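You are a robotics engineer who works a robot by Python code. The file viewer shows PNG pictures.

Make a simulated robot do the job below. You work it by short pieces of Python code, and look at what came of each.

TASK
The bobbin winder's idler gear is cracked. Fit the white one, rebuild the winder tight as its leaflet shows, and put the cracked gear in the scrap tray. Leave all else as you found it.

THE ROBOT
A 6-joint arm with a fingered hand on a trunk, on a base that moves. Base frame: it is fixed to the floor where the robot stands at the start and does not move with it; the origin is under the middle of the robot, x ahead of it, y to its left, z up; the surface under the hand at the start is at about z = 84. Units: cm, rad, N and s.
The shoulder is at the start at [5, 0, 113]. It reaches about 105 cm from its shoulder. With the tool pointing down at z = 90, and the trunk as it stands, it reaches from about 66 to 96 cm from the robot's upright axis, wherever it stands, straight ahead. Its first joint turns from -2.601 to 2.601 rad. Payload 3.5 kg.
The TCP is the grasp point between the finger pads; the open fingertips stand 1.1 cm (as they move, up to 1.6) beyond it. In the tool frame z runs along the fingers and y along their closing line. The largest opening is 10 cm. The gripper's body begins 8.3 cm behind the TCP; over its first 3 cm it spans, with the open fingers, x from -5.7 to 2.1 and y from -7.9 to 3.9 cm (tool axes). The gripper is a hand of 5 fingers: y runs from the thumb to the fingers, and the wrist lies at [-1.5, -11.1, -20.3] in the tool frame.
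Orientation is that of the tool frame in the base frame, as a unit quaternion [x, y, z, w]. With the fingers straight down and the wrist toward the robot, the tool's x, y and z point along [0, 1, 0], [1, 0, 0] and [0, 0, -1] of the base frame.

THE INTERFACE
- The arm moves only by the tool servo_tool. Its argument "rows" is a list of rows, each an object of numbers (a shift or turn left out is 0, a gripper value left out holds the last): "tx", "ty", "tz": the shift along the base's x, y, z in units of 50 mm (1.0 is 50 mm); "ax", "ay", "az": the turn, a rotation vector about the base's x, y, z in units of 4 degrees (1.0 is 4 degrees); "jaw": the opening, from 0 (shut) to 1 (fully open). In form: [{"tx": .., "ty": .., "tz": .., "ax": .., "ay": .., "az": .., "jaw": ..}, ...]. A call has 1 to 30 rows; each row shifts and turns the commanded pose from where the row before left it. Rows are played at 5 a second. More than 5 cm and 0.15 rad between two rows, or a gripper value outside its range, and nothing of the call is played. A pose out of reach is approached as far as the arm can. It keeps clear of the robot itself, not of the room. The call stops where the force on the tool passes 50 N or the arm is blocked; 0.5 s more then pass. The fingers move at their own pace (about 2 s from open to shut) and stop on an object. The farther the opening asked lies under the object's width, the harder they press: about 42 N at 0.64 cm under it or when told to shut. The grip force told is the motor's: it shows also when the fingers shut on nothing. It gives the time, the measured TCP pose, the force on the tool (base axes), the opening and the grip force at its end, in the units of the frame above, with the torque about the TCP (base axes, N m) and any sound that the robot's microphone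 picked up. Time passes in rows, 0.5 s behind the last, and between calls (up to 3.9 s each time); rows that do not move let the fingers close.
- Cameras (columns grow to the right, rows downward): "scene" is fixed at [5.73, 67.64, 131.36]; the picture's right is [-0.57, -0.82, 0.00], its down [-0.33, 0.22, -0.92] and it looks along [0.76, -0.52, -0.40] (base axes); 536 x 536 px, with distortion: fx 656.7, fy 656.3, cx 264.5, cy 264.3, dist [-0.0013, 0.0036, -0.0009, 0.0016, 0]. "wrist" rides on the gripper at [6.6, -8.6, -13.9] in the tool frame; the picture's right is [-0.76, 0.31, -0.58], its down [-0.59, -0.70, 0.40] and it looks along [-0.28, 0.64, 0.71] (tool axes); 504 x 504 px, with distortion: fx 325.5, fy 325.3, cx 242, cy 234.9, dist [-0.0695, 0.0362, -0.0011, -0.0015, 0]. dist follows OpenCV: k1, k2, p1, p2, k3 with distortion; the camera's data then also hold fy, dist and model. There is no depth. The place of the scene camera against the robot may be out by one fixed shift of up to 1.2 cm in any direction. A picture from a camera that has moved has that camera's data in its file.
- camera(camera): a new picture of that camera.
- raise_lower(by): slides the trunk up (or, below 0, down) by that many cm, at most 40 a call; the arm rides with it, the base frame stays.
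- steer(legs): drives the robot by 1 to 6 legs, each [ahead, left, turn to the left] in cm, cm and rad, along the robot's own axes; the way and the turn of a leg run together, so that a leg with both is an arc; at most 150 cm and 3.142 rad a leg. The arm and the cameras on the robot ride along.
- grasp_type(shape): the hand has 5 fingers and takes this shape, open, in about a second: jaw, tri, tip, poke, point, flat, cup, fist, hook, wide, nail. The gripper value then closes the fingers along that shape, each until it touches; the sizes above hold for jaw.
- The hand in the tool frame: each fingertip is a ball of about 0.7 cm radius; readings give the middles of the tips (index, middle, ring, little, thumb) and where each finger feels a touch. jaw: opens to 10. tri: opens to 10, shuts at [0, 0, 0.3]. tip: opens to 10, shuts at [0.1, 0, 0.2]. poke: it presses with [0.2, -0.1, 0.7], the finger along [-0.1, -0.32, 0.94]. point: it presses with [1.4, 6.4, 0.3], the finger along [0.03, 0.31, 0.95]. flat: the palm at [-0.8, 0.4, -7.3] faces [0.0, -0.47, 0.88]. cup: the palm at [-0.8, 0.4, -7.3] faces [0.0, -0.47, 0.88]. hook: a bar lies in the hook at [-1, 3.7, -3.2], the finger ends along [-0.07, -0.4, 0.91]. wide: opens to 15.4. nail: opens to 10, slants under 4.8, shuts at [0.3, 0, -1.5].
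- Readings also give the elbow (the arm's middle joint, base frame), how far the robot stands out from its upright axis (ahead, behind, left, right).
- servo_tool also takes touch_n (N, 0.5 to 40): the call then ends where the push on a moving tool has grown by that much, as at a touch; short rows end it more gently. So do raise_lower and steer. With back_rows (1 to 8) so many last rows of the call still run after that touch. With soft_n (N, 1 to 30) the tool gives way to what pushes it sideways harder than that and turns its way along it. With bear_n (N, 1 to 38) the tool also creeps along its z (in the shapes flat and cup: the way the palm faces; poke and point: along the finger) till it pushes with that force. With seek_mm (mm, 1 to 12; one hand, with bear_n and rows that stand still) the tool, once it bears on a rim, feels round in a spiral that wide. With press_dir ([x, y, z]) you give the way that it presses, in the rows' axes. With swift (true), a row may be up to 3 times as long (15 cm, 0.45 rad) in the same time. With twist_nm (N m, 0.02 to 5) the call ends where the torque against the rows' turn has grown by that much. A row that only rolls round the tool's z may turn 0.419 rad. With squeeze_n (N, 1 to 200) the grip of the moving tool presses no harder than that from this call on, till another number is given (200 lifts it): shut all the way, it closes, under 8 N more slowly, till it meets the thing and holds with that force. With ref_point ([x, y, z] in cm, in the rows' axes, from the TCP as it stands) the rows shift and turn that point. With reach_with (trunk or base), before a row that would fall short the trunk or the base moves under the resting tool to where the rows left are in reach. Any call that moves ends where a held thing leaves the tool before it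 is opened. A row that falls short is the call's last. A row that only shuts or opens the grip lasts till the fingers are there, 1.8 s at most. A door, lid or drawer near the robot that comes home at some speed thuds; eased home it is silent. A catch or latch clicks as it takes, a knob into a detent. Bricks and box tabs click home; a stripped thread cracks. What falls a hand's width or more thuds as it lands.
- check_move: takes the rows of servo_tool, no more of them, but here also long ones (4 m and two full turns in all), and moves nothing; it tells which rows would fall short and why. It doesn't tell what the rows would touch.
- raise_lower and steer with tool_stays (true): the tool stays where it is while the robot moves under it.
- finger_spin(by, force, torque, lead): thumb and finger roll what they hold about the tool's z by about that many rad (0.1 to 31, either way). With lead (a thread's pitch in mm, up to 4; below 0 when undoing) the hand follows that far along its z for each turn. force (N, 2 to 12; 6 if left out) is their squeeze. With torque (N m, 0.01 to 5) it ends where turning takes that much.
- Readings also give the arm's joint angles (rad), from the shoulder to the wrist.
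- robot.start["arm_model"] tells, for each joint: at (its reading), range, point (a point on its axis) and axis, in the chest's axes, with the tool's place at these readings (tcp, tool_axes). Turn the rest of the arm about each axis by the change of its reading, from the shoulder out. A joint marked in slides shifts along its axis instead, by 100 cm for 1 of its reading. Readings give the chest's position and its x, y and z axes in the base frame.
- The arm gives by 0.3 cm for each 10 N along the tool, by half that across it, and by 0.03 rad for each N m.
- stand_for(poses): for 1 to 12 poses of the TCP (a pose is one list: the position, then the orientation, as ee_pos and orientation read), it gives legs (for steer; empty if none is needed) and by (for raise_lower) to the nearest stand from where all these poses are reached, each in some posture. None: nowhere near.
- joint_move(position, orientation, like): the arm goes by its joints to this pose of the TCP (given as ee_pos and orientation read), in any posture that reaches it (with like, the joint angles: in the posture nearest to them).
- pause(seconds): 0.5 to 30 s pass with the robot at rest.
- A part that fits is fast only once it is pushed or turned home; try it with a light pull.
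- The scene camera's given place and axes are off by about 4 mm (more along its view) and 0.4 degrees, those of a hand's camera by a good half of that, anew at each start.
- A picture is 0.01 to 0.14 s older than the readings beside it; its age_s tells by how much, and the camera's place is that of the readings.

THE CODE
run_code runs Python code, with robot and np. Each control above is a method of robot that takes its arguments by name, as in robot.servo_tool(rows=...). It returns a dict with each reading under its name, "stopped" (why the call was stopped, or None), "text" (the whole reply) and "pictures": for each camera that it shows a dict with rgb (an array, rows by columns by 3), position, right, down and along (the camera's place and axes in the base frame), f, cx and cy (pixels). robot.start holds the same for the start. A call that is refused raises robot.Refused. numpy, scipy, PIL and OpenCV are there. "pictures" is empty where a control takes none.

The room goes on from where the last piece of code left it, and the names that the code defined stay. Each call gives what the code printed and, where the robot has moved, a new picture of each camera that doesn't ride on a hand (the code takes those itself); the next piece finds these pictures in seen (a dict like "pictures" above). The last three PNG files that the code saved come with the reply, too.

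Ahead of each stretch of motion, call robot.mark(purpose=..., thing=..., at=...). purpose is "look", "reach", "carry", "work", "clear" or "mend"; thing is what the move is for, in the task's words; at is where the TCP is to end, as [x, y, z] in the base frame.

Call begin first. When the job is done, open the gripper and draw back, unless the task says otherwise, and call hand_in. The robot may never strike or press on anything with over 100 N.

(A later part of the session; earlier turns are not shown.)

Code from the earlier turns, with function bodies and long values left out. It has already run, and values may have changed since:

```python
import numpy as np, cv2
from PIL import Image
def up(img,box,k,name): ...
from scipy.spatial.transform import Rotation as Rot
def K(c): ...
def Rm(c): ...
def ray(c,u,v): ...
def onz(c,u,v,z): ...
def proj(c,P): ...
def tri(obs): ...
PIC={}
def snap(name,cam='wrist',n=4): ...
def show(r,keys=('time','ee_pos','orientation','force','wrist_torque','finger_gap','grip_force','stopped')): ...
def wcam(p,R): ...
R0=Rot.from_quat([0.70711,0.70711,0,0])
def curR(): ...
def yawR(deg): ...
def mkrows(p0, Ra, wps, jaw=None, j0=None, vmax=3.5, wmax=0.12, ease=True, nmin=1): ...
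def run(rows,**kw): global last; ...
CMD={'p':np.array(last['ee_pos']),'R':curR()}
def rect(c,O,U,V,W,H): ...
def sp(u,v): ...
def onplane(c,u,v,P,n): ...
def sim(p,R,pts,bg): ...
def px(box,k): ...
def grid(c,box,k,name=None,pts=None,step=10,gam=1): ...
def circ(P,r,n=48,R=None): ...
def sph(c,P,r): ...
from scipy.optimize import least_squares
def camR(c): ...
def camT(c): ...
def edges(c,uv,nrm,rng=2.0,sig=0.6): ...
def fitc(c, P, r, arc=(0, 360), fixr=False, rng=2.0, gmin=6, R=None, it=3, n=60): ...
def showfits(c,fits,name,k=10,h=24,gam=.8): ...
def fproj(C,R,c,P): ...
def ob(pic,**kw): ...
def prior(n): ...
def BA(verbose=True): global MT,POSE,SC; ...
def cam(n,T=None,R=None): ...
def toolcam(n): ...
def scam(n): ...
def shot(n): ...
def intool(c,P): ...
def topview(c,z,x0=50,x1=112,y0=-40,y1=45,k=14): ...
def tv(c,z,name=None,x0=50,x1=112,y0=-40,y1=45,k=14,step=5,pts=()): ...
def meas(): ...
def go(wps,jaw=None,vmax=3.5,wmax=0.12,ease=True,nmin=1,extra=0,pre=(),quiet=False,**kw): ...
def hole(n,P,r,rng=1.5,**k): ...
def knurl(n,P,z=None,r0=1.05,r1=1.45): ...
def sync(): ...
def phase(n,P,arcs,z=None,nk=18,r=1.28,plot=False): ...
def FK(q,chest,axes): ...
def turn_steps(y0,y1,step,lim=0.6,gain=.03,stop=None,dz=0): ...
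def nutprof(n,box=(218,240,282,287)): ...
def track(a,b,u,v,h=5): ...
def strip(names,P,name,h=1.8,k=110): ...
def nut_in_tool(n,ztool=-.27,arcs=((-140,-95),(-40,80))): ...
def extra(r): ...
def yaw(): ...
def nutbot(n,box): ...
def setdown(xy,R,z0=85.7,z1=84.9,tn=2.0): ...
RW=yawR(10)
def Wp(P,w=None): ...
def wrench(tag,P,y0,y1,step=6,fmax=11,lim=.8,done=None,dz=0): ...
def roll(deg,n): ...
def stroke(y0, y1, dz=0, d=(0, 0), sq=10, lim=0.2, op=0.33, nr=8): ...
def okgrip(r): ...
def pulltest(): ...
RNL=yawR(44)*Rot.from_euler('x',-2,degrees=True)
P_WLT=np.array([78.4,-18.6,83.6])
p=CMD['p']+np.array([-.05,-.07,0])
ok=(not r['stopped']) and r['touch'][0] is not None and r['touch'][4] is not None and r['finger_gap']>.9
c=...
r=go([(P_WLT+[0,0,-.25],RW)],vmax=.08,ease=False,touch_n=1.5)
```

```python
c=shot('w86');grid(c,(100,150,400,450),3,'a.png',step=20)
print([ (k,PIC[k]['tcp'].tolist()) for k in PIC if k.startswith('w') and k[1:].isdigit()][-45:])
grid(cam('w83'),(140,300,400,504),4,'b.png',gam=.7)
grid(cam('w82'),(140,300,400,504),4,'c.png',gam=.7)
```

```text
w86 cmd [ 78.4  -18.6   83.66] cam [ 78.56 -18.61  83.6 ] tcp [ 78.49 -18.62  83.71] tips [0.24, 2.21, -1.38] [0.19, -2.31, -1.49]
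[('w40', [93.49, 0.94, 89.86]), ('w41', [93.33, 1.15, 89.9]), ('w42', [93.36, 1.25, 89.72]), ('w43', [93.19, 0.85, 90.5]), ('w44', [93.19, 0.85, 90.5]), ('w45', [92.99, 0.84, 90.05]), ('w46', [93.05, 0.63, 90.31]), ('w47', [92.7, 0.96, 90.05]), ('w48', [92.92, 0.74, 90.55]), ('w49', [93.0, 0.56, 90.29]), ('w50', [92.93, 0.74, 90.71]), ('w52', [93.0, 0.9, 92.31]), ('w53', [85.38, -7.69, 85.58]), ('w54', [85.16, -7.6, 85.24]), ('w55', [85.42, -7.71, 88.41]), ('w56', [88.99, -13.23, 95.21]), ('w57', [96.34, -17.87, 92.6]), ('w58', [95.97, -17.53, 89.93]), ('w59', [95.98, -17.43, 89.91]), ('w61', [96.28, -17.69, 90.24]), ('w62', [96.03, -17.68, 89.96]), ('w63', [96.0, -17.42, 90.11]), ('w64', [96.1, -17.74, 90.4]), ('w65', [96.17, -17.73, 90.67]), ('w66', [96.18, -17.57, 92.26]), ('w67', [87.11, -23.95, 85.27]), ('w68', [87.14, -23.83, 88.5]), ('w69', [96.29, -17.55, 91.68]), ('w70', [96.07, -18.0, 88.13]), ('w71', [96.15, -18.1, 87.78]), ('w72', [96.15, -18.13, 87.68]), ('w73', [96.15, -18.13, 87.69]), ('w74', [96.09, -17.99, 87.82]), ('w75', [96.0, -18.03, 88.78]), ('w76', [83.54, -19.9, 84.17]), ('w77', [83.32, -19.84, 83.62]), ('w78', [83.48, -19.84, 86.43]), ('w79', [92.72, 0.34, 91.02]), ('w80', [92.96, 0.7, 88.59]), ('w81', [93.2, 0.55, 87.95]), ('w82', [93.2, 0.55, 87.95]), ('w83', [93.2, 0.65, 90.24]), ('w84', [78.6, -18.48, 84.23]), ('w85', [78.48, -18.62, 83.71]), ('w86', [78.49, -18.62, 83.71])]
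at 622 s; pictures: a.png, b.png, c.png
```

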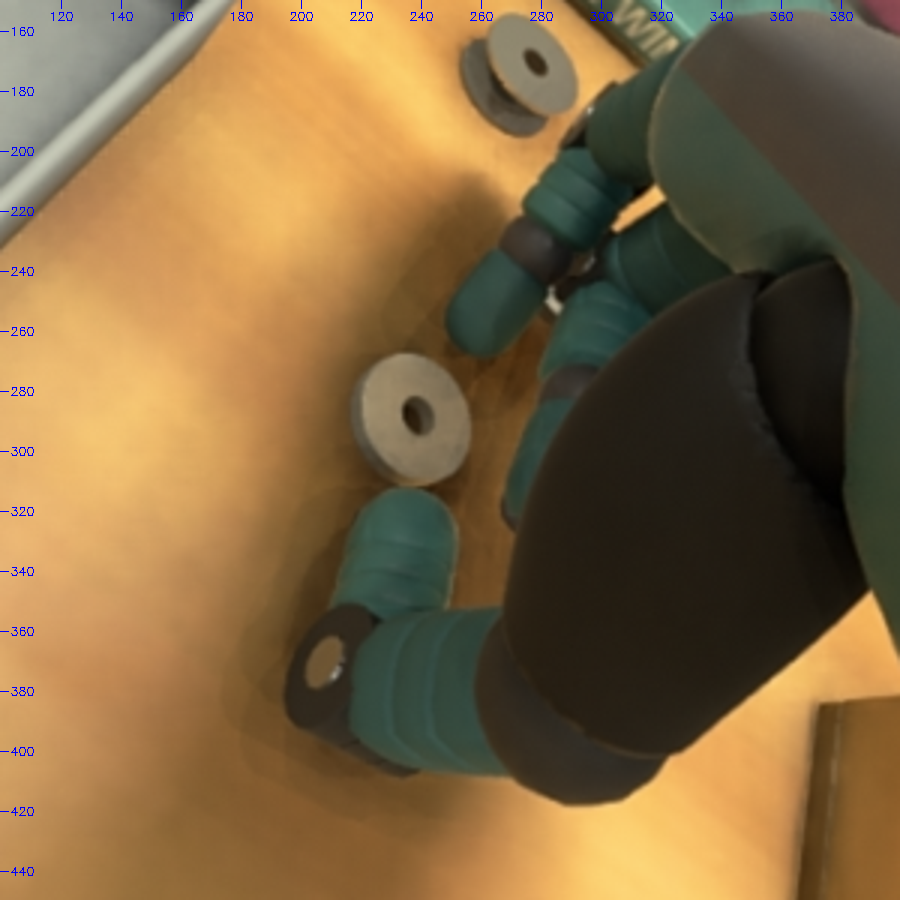

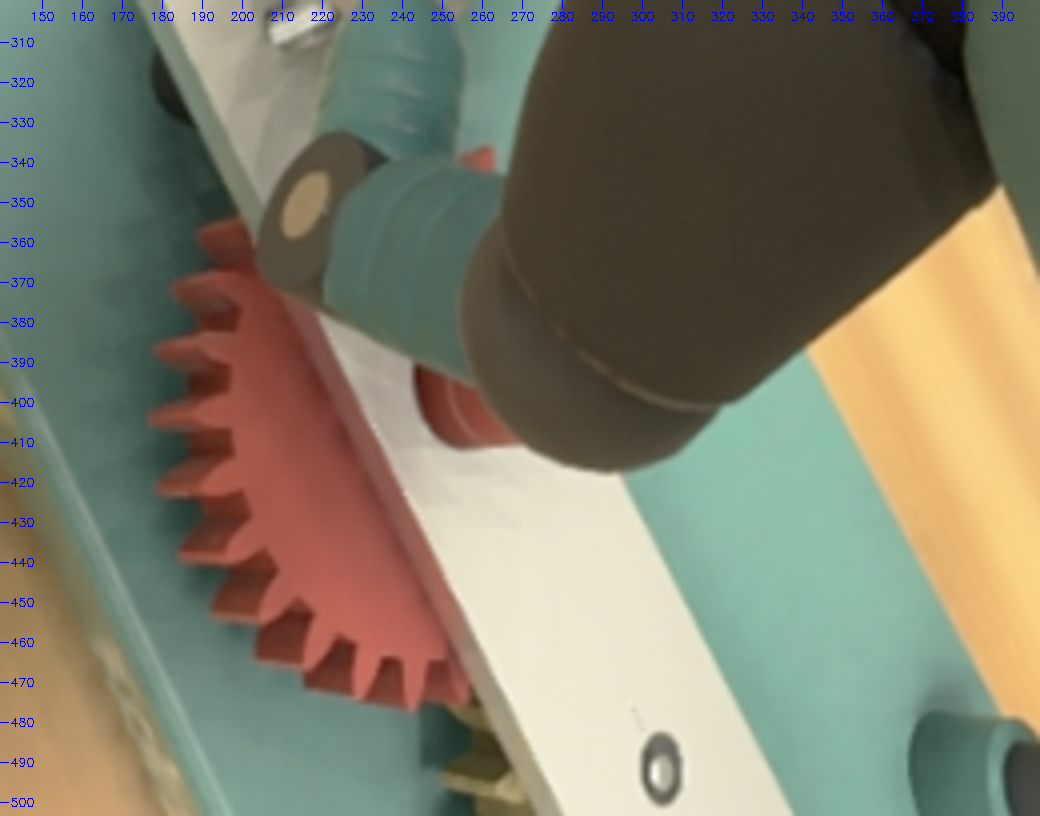

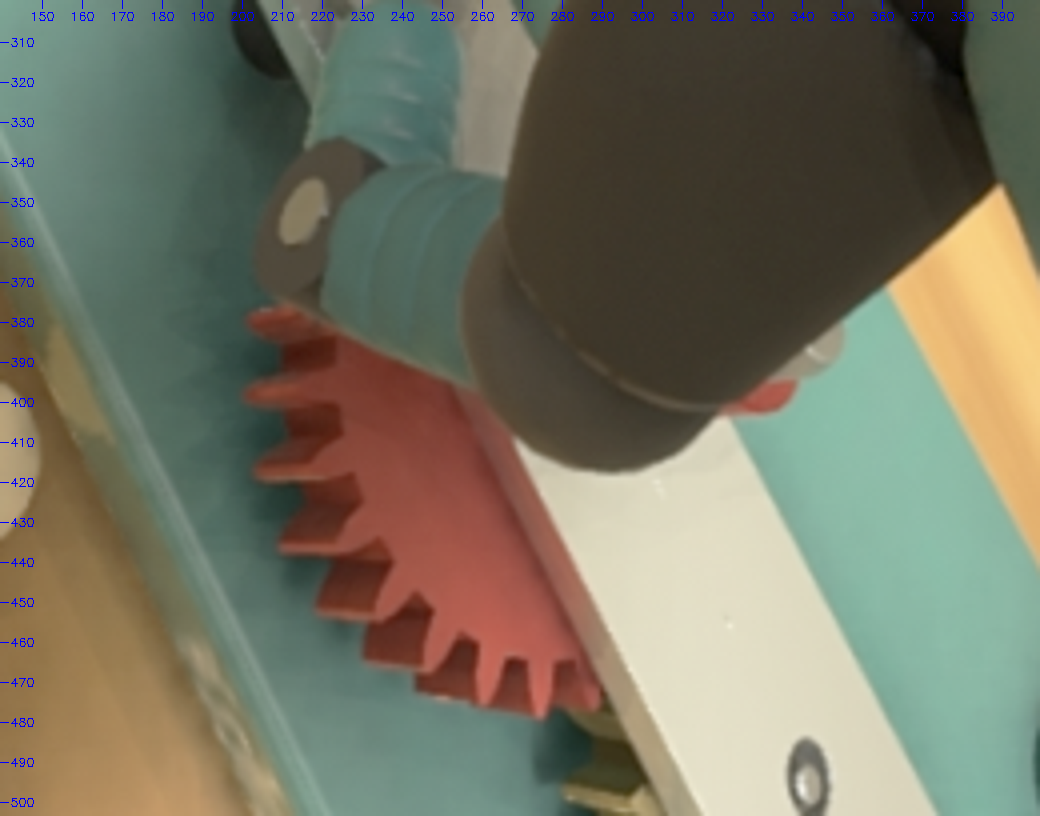

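```python
a,b=cam('w82'),cam('w83')
for nm,(ua,ub) in dict(t1=((274.3,478.7),(242.5,477.3)),t2=((260.3,476),(229,474.5)),t0=((288.3,477),(255.5,475.5)),hole=((341.5,494.3),(304.8,491.7))).items():
    P,e=tri([(a,*ua),(b,*ub)]);print(nm,P,e,np.linalg.norm(P[:2]-[93.87,-4.44]))
for n in ['w69','w75','w79']:
    pass
ims=[grid(cam(n),(60,60,400,400),3,gam=.7,step=20) for n in ['w69','w75','w79']]
Image.fromarray(ims[0]).save('a.png');Image.fromarray(ims[1]).save('b.png');grid(cam('w79'),(100,200,400,504),3,'c.png',gam=.7,step=20)
```

```text
t1 [91.98 -7.69 87.63] [[0.0, 2.1], [0.1, -1.8]] 3.7570347616940216
t2 [91.24 -7.15 87.76] [[-0.0, 1.9], [0.1, -1.7]] 3.7736013200692535
t0 [92.6  -7.93 87.85] [[0.1, 1.8], [0.0, -1.6]] 3.7128059239341042
hole [94.78 -9.86 88.48] [[0.2, 2.2], [-0.1, -1.9]] 5.497925685959492
at 622 s; pictures: a.png, b.png, c.png
```

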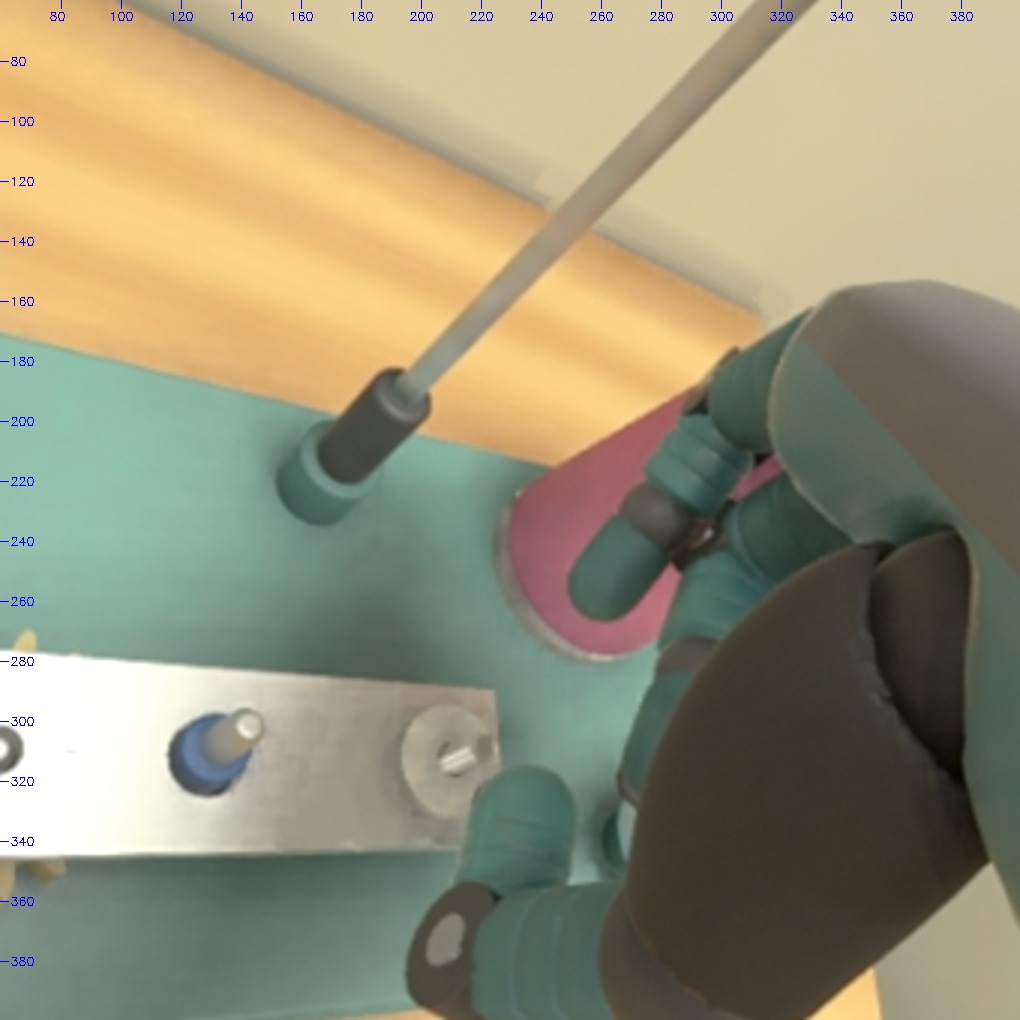

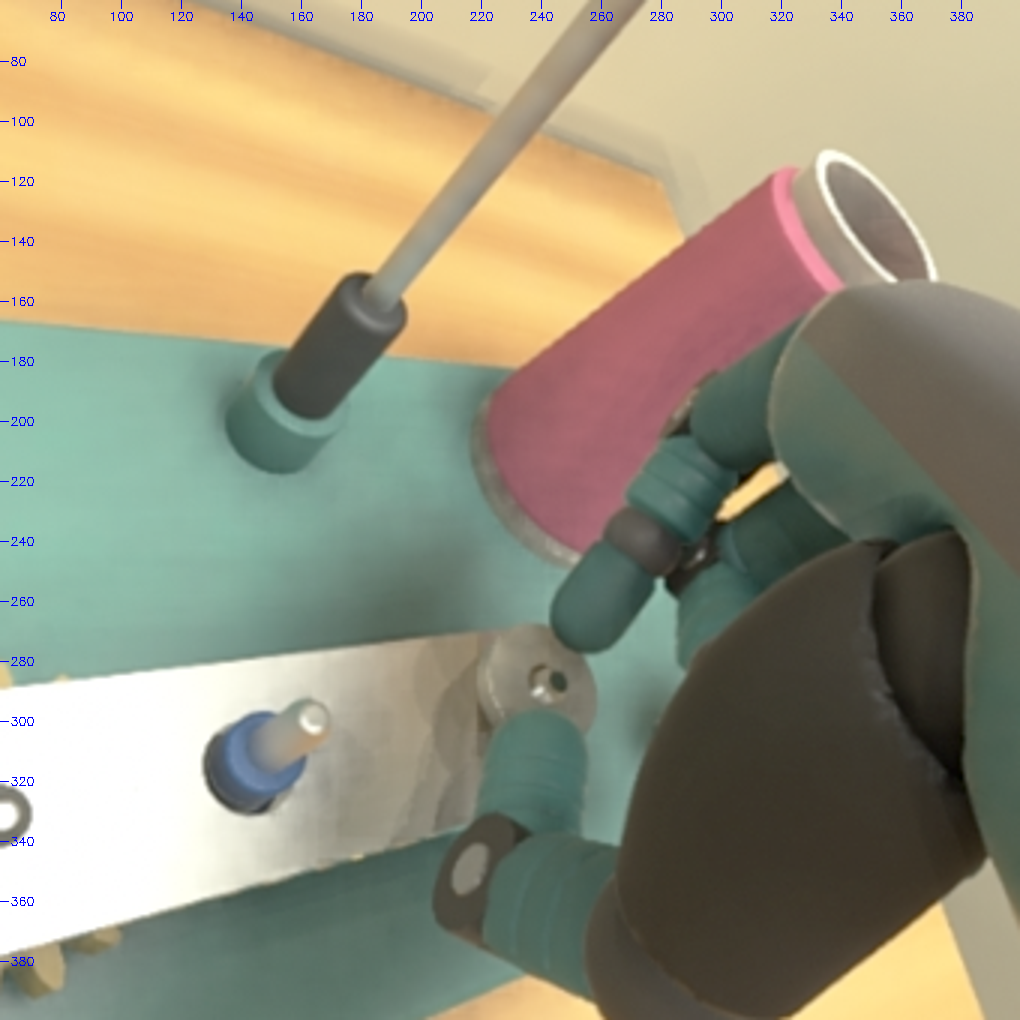

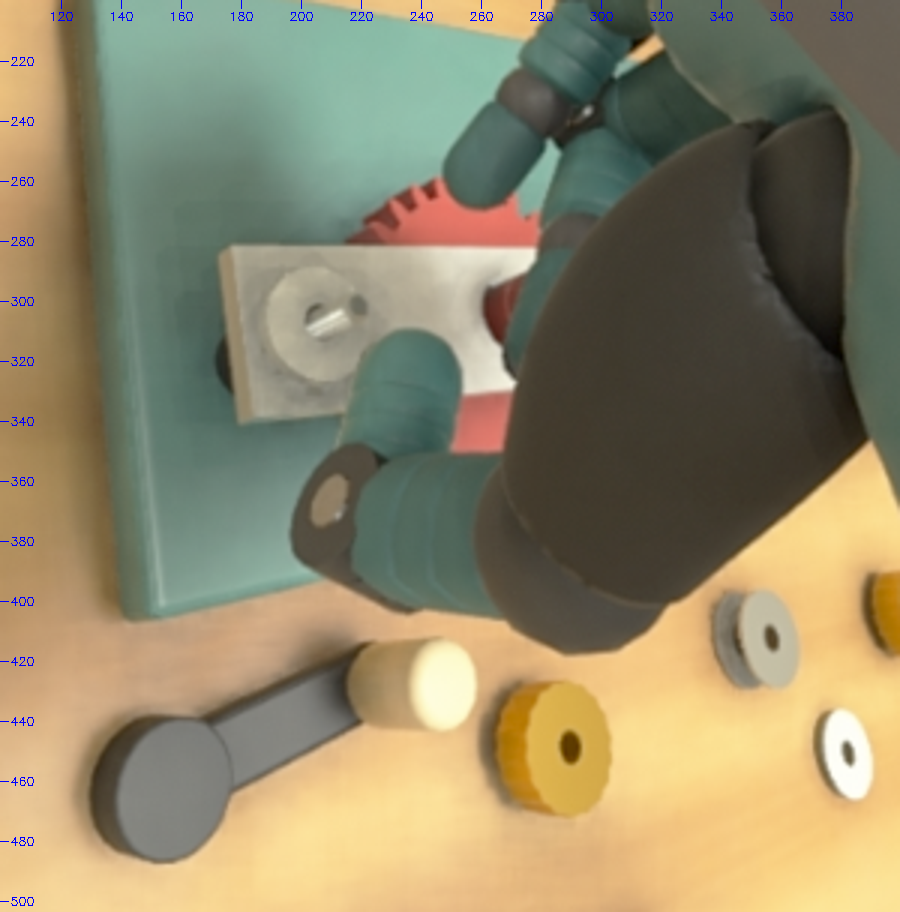

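```python
SL=np.array([92.89,.86,88.39]);SR=np.array([96.2,-17.68,88.39]);U=(SR-SL)/np.linalg.norm(SR-SL);V=np.array([-U[1],U[0],0])
PG=SL+9.3*U;print(PG,U,V)
robot.mark(purpose='reach',thing='bridge',at=[PG[0],PG[1],88.35])
r=go([(P_WLT+[0,0,2.5],RW),([83,-15.5,91.5],RW),([92,-9.2,95],RW)],vmax=3)
last=robot.grasp_type(shape='tip');show(last);print(last['fingertips'])
c=shot('w87')
r=go([([PG[0]-.5,PG[1],94.3],RW),([PG[0],PG[1],93.4],RW)],jaw=.44,vmax=.7)
print(r['fingertips'],r['finger_gap'])
r=go([([PG[0],PG[1],90.6],RW)],jaw=.44,vmax=1)
print(r['fingertips'],r['finger_gap'])
c=shot('w88')
grid(cam('w87'),(0,0,504,504),2,'a.png',step=50,gam=.8);grid(c,(0,0,504,504),2,'b.png',step=50,gam=.8)
```

```text
[94.52 -8.3  88.39] [ 0.18 -0.98  0.  ] [0.98 0.18 0.  ]
{'time': 623.8, 'ee_pos': [91.92, -9.2, 94.59], 'orientation': [0.643, 0.766, -0.001, 0.001], 'force': [-0.1, 0.2, -0.1], 'wrist_torque': [-0.04, 0.01, 0.0], 'finger_gap': 2.94, 'grip_force': 0.1, 'stopped': None}
{'time': 624.7, 'ee_pos': [91.93, -9.2, 94.54], 'orientation': [0.643, 0.766, 0.0, 0.001], 'force': [-1.1, -0.5, 0.2], 'wrist_torque': [0.03, -0.01, 0.01], 'finger_gap': 9.93, 'grip_force': 0.0, 'stopped': None}
[[0.09, 5.53, -0.07], [-0.78, -1.21, -3.27], [-2.4, -1.68, -4.04], [-3.3, -1.48, -4.9], [0.21, -5.73, 0.26]]
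w87 cmd [92.  -9.2 95. ] cam [91.93 -9.07 94.49] tcp [91.93 -9.2  94.54] tips [0.09, 5.53, -0.07] [0.21, -5.73, 0.26]
{'time': 626.4, 'ee_pos': [94.5, -8.37, 93.25], 'orientation': [0.643, 0.766, 0.0, 0.001], 'force': [0.0, 0.4, 0.0], 'wrist_torque': [0.0, -0.02, -0.02], 'finger_gap': 4.8, 'grip_force': 1.5, 'stopped': None}
[[-0.02, 3.12, 0.4], [-0.78, -1.21, -3.27], [-2.4, -1.68, -4.04], [-3.3, -1.48, -4.9], [-0.01, -2.99, 0.26]] 4.8
{'time': 627.6, 'ee_pos': [94.71, -8.32, 90.41], 'orientation': [0.643, 0.766, 0.0, 0.001], 'force': [-0.2, -0.4, 0.3], 'wrist_torque': [0.02, -0.03, 0.03], 'finger_gap': 4.87, 'grip_force': 0.0, 'stopped': None}
[[0.05, 2.83, 0.31], [-0.78, -1.21, -3.27], [-2.4, -1.68, -4.04], [-3.27, -1.62, -4.85], [-0.01, -2.99, 0.26]] 4.87
w88 cmd [94.52 -8.3  90.6 ] cam [94.7  -8.48 90.43] tcp [94.71 -8.32 90.41] tips [0.05, 2.83, 0.31] [-0.01, -2.99, 0.26]
at 628 s; pictures: scene, a.png, b.png
```

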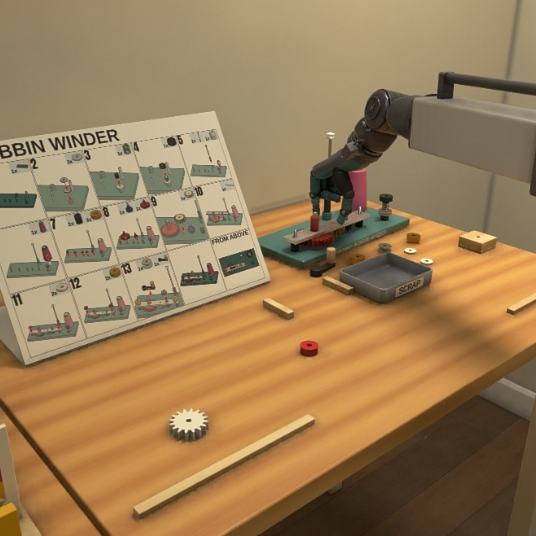

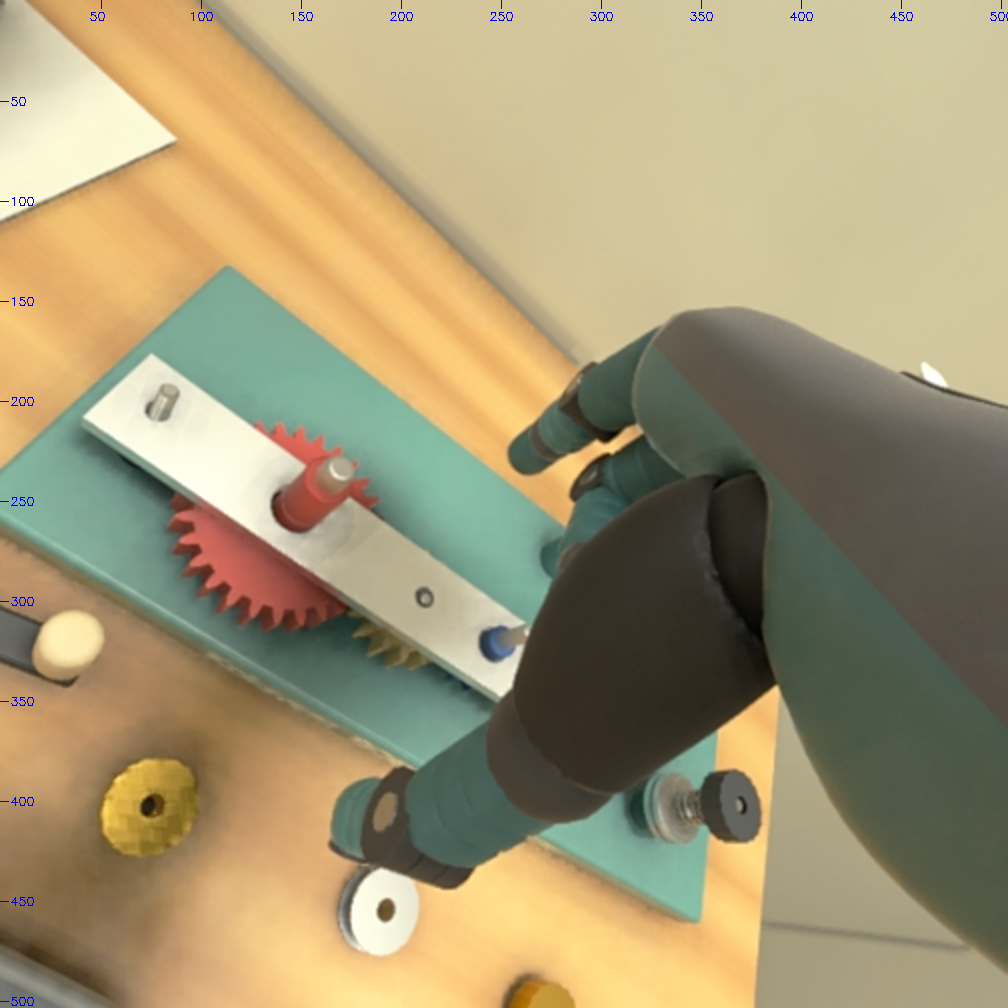

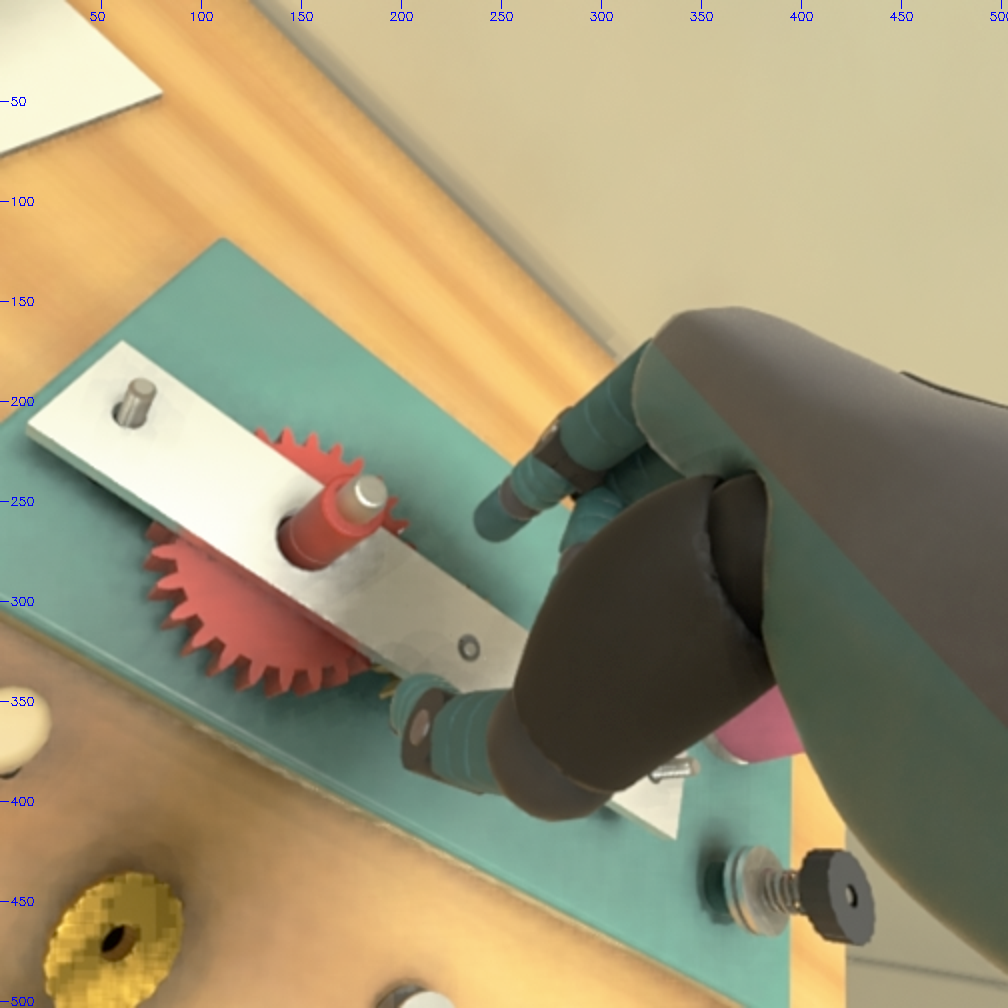

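```python
c=cam('w88')
def brpts(P0,U_,V_,L=(-1.42,20.25),W=1.55,n=40):
    s=np.linspace(L[0],L[1],n);t=np.linspace(-W,W,8)
    return np.r_[P0+s[:,None]*U_+W*V_,P0+s[:,None]*U_-W*V_,P0+L[0]*U_+t[:,None]*V_,P0+L[1]*U_+t[:,None]*V_]
pts=[(proj(c,brpts(SL,U,V)),(255,0,255))]+[(proj(c,circ(SL+s*U,r_,16)),(0,0,255)) for s,r_ in [(0,.4),(5.39,.85),(10.96,.39),(18.83,.4)]]
grid(c,(0,160,200,360),5,'a.png',pts=pts,gam=.9);grid(c,(170,250,370,430),5,'b.png',pts=pts,gam=.8)
```

```text
at 628 s; pictures: a.png, b.png
```

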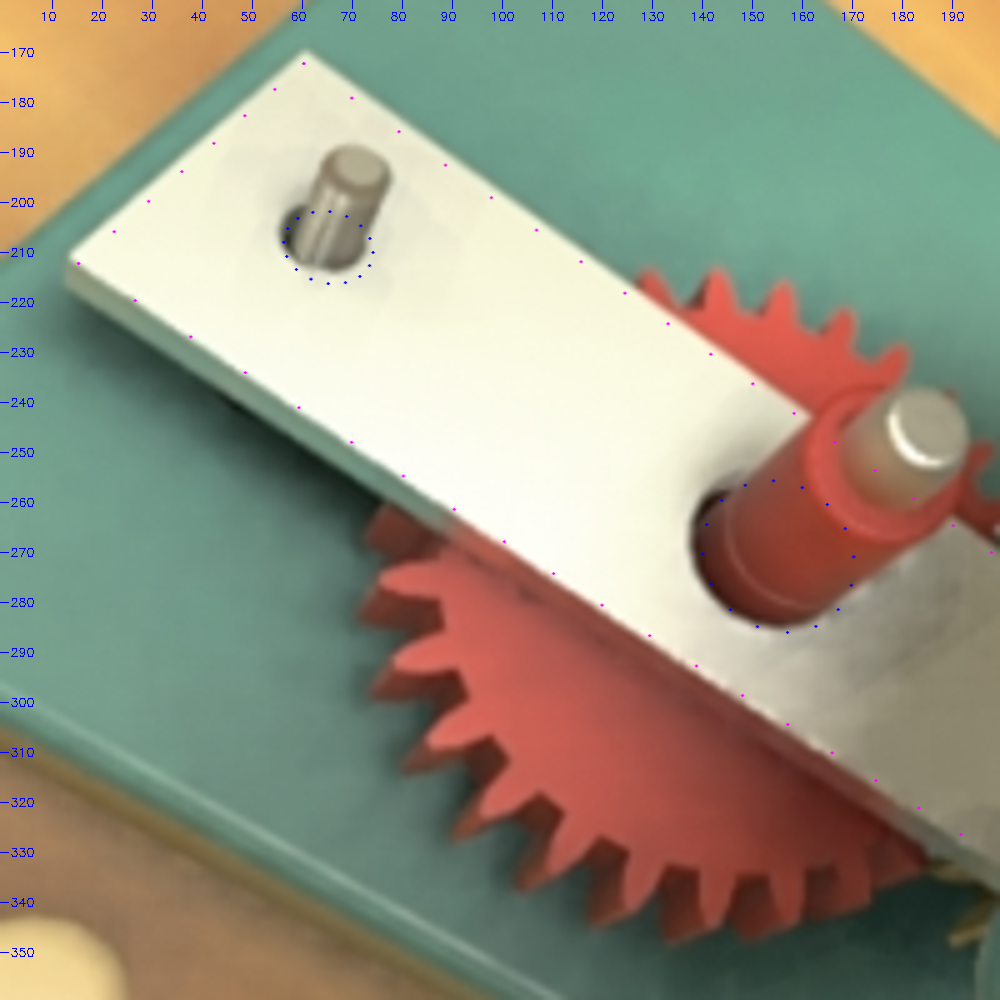

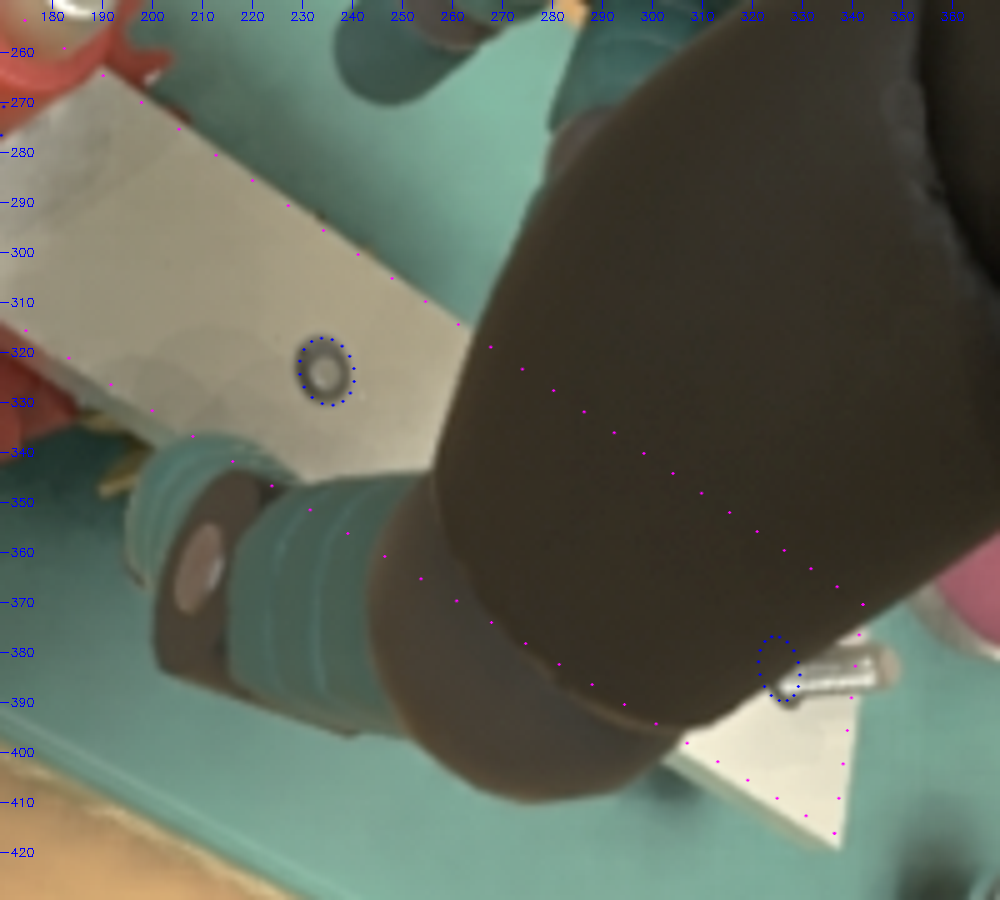

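```python
def efit(c,model,x0,free,rngs=(3,2,1.2,1.0),gmin=5,prior_=None,sig=.6):
    # model(x)-> (points Nx3, tangents Nx3); fits free parameters to picture edges
    x=np.array(x0,float)
    for rng in rngs:
        P,T=model(x);uv=proj(c,P);t=proj(c,P+.01*T)-uv;nr=np.c_[t[:,1],-t[:,0]];nr/=np.linalg.norm(nr,axis=1)[:,None]
        d,g=edges(c,uv,nr,rng,sig);m=(g>gmin)&(uv>3).all(1)&(uv<c['rgb'].shape[0]-4).all(1);E=uv+nr*d[:,None]
        def res(f):
            y=x.copy();y[free]=f;r=((proj(c,model(y)[0])-E)*nr).sum(1)[m]
            return np.r_[r,prior_(y)] if prior_ else r
        o=least_squares(res,x[free],loss='soft_l1',f_scale=.2);x[free]=o.x
    return x,E[m],float(np.median(np.abs(o.fun))),int(m.sum())
def seg(a,b,step=.25):
    a,b=np.array(a,float),np.array(b,float);n=max(2,int(np.linalg.norm(b-a)/step)+1);t=np.linspace(0,1,n)[:,None]
    return a+t*(b-a),np.tile((b-a)/np.linalg.norm(b-a),(n,1))
def arc(P,r,a0=0,a1=360,n=24):
    t=np.radians(np.linspace(a0,a1,n,endpoint=(a1-a0)<360));return np.array(P)+r*np.c_[np.cos(t),np.sin(t),0*t],np.c_[-np.sin(t),np.cos(t),0*t]
def cat(L): return np.vstack([l[0] for l in L]),np.vstack([l[1] for l in L])
def place(PT_,x):
    R=Rot.from_euler('z',x[3],degrees=True)*Rot.from_euler('yx',[x[4],x[5]],degrees=True);return R.apply(PT_[0])+x[:3],R.apply(PT_[1])
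# bridge frame: X away from robot (across), Y to the left (along), origin top-face centre
def lin(n,a,b): 
    a,b=np.array(a,float),np.array(b,float);t=np.linspace(0,1,n)[:,None];return a+t*(b-a),np.tile((b-a)/np.linalg.norm(b-a),(n,1))
def brmodel(x,back=((10.6,8.0),(2.0,-1.5)),front=((10.6,-.3),(-8.8,-10.6)),right=True,red=True,lh=True):
    W,Lh,yi,yr,rr,ys,rs,ri=x[6:14];L=[]
    for a,b in back: L.append(lin(int(abs(a-b)*4),[W,a,0],[W,b,0]))
    for a,b in front: L.append(lin(int(abs(a-b)*4),[-W,a,0],[-W,b,0]))
    L.append(lin(14,[-1.4,Lh,0],[1.4,Lh,0]))
    if right: L.append(lin(10,[-1.4,-Lh,0],[.2,-Lh,0]))
    L.append(arc([0,yi,0],ri))
    if red: L.append(arc([0,yr,0],rr,60,200,16))
    if lh: L.append(arc([0,ys,0],rs,50,230,12))
    return place(cat(L),x)
x0=np.r_[(SL+SR)/2,10.1,0,0,1.6,10.95,-1.55,4.05,.88,9.5,.38,.39]
c=cam('w88')
x,E,e,n=efit(c,brmodel,x0,[0,1,3,6,7,8,9,10,11,12,13]);print(np.round(x,3).tolist(),e,n);XB88=x
grid(c,(0,160,370,430),3,'a.png',pts=[(E,(255,0,255))],gam=.9)
print('in tool',intool(c,x[:3]),'cam yaw',c['R'].as_euler('xyz',degrees=True), c['T'])
c=cam('w87')
x,E,e,n=efit(c,lambda x:brmodel(x,back=((10.6,7.5),(1.5,-5)),front=((10.6,-7),),right=False),XB88,[0,1,3,6,8,9,10,11,12,13],rngs=(4,3,2,1.2,1));print(np.round(x,3).tolist(),e,n)
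grid(c,(0,160,370,430),3,'b.png',pts=[(E,(255,0,255))],gam=.9)
```

```text
[94.546, -8.436, 88.39, 9.763, 0.0, 0.0, 1.629, 10.959, -1.458, 4.183, 0.892, 9.548, 0.386, 0.394] 0.09690515705340794 148
in tool [-0.05 -0.11  2.09] cam yaw [180.     0.18  99.84] [94.64 -8.36 90.48]
[94.687, -8.475, 88.39, 9.804, 0.0, 0.0, 1.628, 10.959, -1.443, 4.187, 0.884, 9.544, 0.385, 0.388] 0.006857072789945594 169
at 628 s; pictures: a.png, b.png
```

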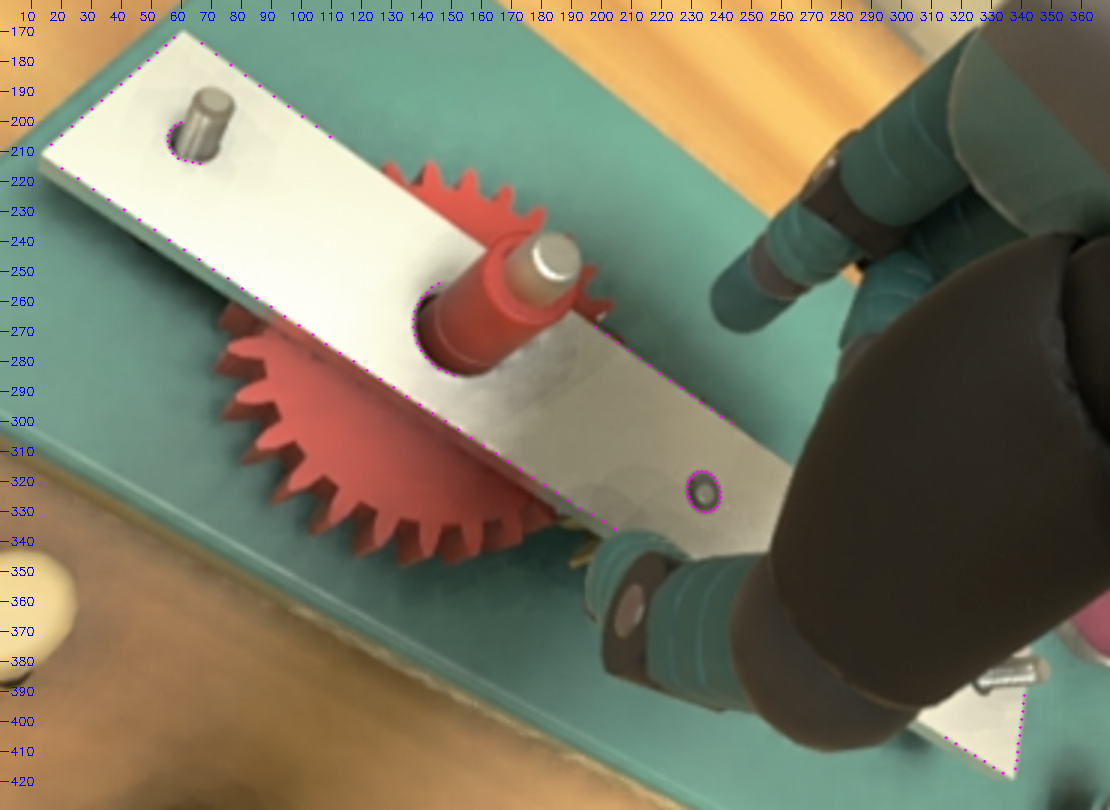

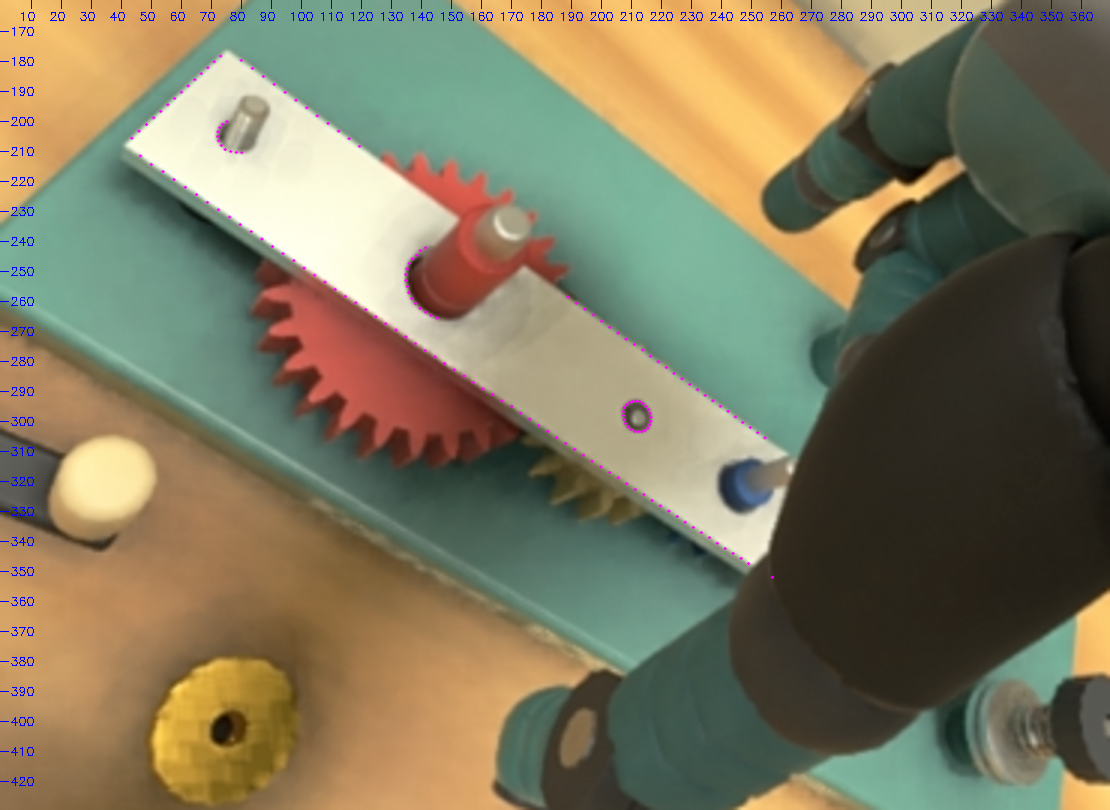

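```python
p=CMD['p']-.12*V-.02*U+[0,0,-2.12]
r=go([(p,RW)],vmax=.4,touch_n=2.5)
print(r['fingertips'],r.get('touch'))
if not r['stopped']:
    r=run([{'jaw':0.0},{},{},{}],squeeze_n=12);show(r);print(r['fingertips'],r.get('touch'),r.get('mean force'))
c=shot('w89');grid(c,(0,130,400,470),3,'a.png',gam=.9,step=20)
```

```text
{'time': 629.4, 'ee_pos': [94.49, -8.34, 88.28], 'orientation': [0.643, 0.766, 0.0, 0.001], 'force': [-0.8, 0.4, 0.1], 'wrist_torque': [0.02, -0.01, 0.01], 'finger_gap': 4.87, 'grip_force': 0.0, 'stopped': None}
[[0.05, 2.83, 0.31], [-0.78, -1.21, -3.27], [-2.4, -1.68, -4.04], [-3.27, -1.62, -4.85], [-0.01, -2.99, 0.26]] None
{'time': 631.7, 'ee_pos': [94.54, -8.36, 88.25], 'orientation': [0.643, 0.766, 0.0, 0.001], 'force': [-0.5, 0.2, 0.0], 'wrist_torque': [-0.01, 0.01, 0.03], 'finger_gap': 2.64, 'grip_force': 11.9, 'stopped': None}
[[-0.01, 2.11, 0.43], [-0.78, -1.65, -4.63], [-2.29, -2.0, -5.2], [-3.22, -1.76, -6.1], [0.01, -2.11, 0.1]] [[-0.08, 1.68, 0.34], None, None, None, [0.03, -1.57, 0.32]] [0.13, -0.11, 0.12]
w89 cmd [94.4  -8.3  88.48] cam [94.5  -8.26 88.13] tcp [94.54 -8.36 88.25] tips [-0.01, 2.11, 0.43] [0.01, -2.11, 0.1]
at 632 s; pictures: scene, a.png
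```

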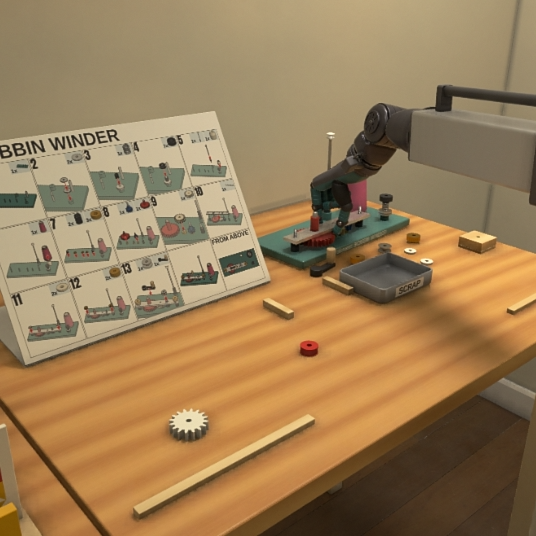

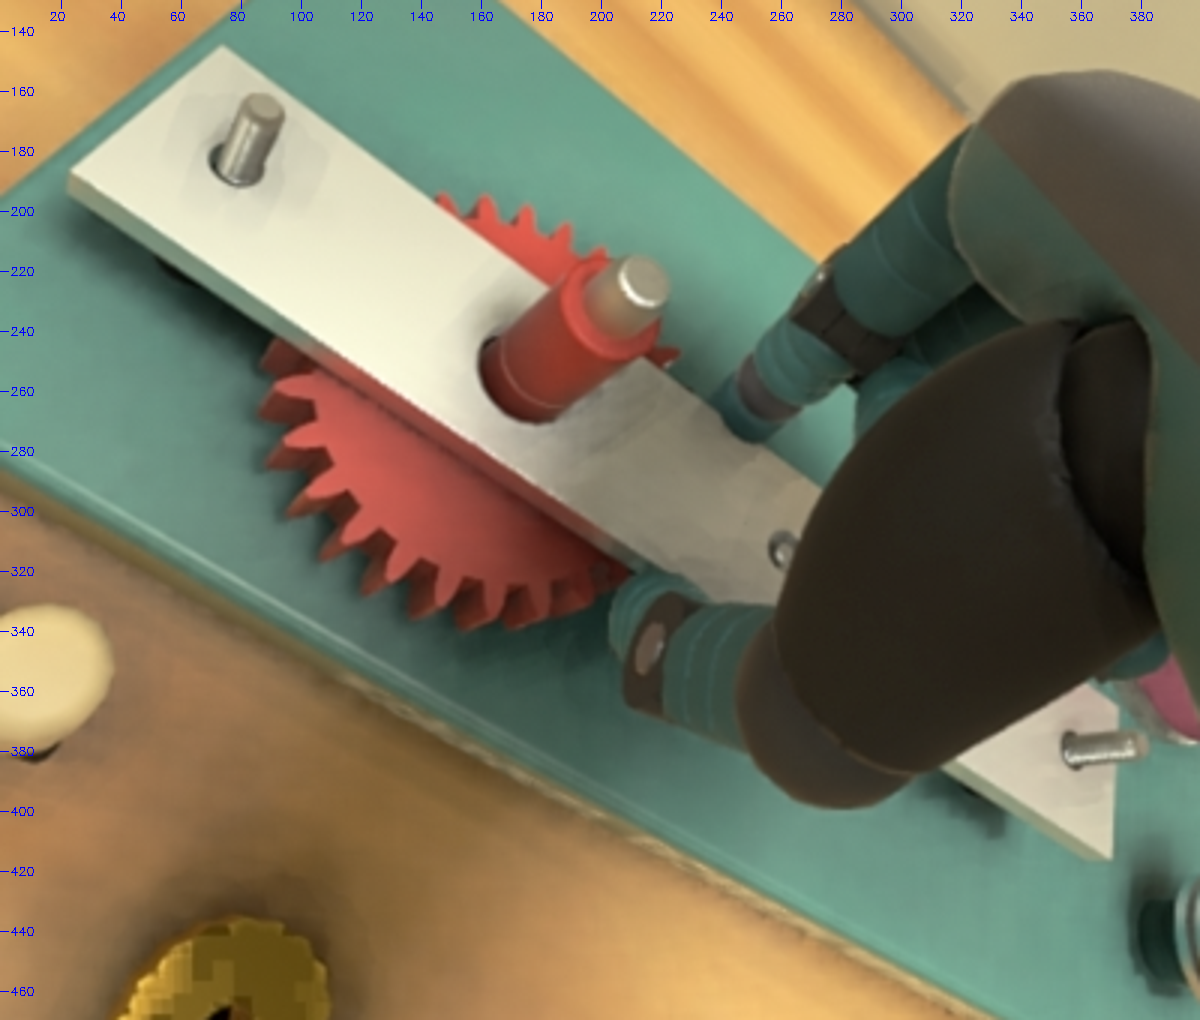

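```python
P_BR=CMD['p'].copy()
robot.mark(purpose='carry',thing='bridge',at=[78.4,13,85.8])
r=go([(P_BR+[0,0,1.5],RW)],vmax=.25,touch_n=5)
print(r['fingertips'],r.get('touch'))
c=shot('w90');grid(c,(0,130,400,470),3,'a.png',gam=.9,step=20)
def brhand(x): return brmodel(x,back=((10.6,7.8),(1.8,.8)),front=((10.6,1.5),(-7.5,-10.6)))
for n in ['w89','w90']:
    x0=XB88.copy();x0[:6]=[0,0,-.1,0,0,0]
    # view in a level frame riding with the tool: X=tool y, Y=tool x, Z=-tool z
    cc=cam(n,np.zeros(3),R0);x0[2]=0.1
    x,E,e,m=efit(cc,brhand,x0,[0,1,2,3,4,5],rngs=(5,3,2,1.2,1));print(n,np.round(x[:6],2),e,m)
```

```text
{'time': 633.4, 'ee_pos': [94.55, -8.32, 89.71], 'orientation': [0.643, 0.766, 0.0, 0.001], 'force': [-0.3, -0.4, -0.5], 'wrist_torque': [0.03, 0.03, -0.01], 'finger_gap': 2.64, 'grip_force': 11.8, 'stopped': None}
touch: [[0.02, 1.62, 0.4], -, -, -, [-0.02, -1.62, 0.37]]
[[-0.01, 2.11, 0.43], [-0.76, -1.62, -4.92], [-2.29, -1.88, -5.4], [-3.21, -1.61, -6.13], [0.01, -2.11, 0.1]] [[0.02, 1.62, 0.4], None, None, None, [-0.02, -1.62, 0.37]]
w90 cmd [94.4  -8.3  89.98] cam [94.52 -8.27 89.61] tcp [94.55 -8.32 89.71] tips [-0.01, 2.11, 0.43] [0.01, -2.11, 0.1]
w89 [ 0.07 -0.22  0.18  0.32  0.83  0.14] 0.09588035198737666 128
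w90 [ 0.07 -0.24  0.16  0.17  1.03  2.04] 0.09456634212097118 128
at 633 s; pictures: scene, a.png
```

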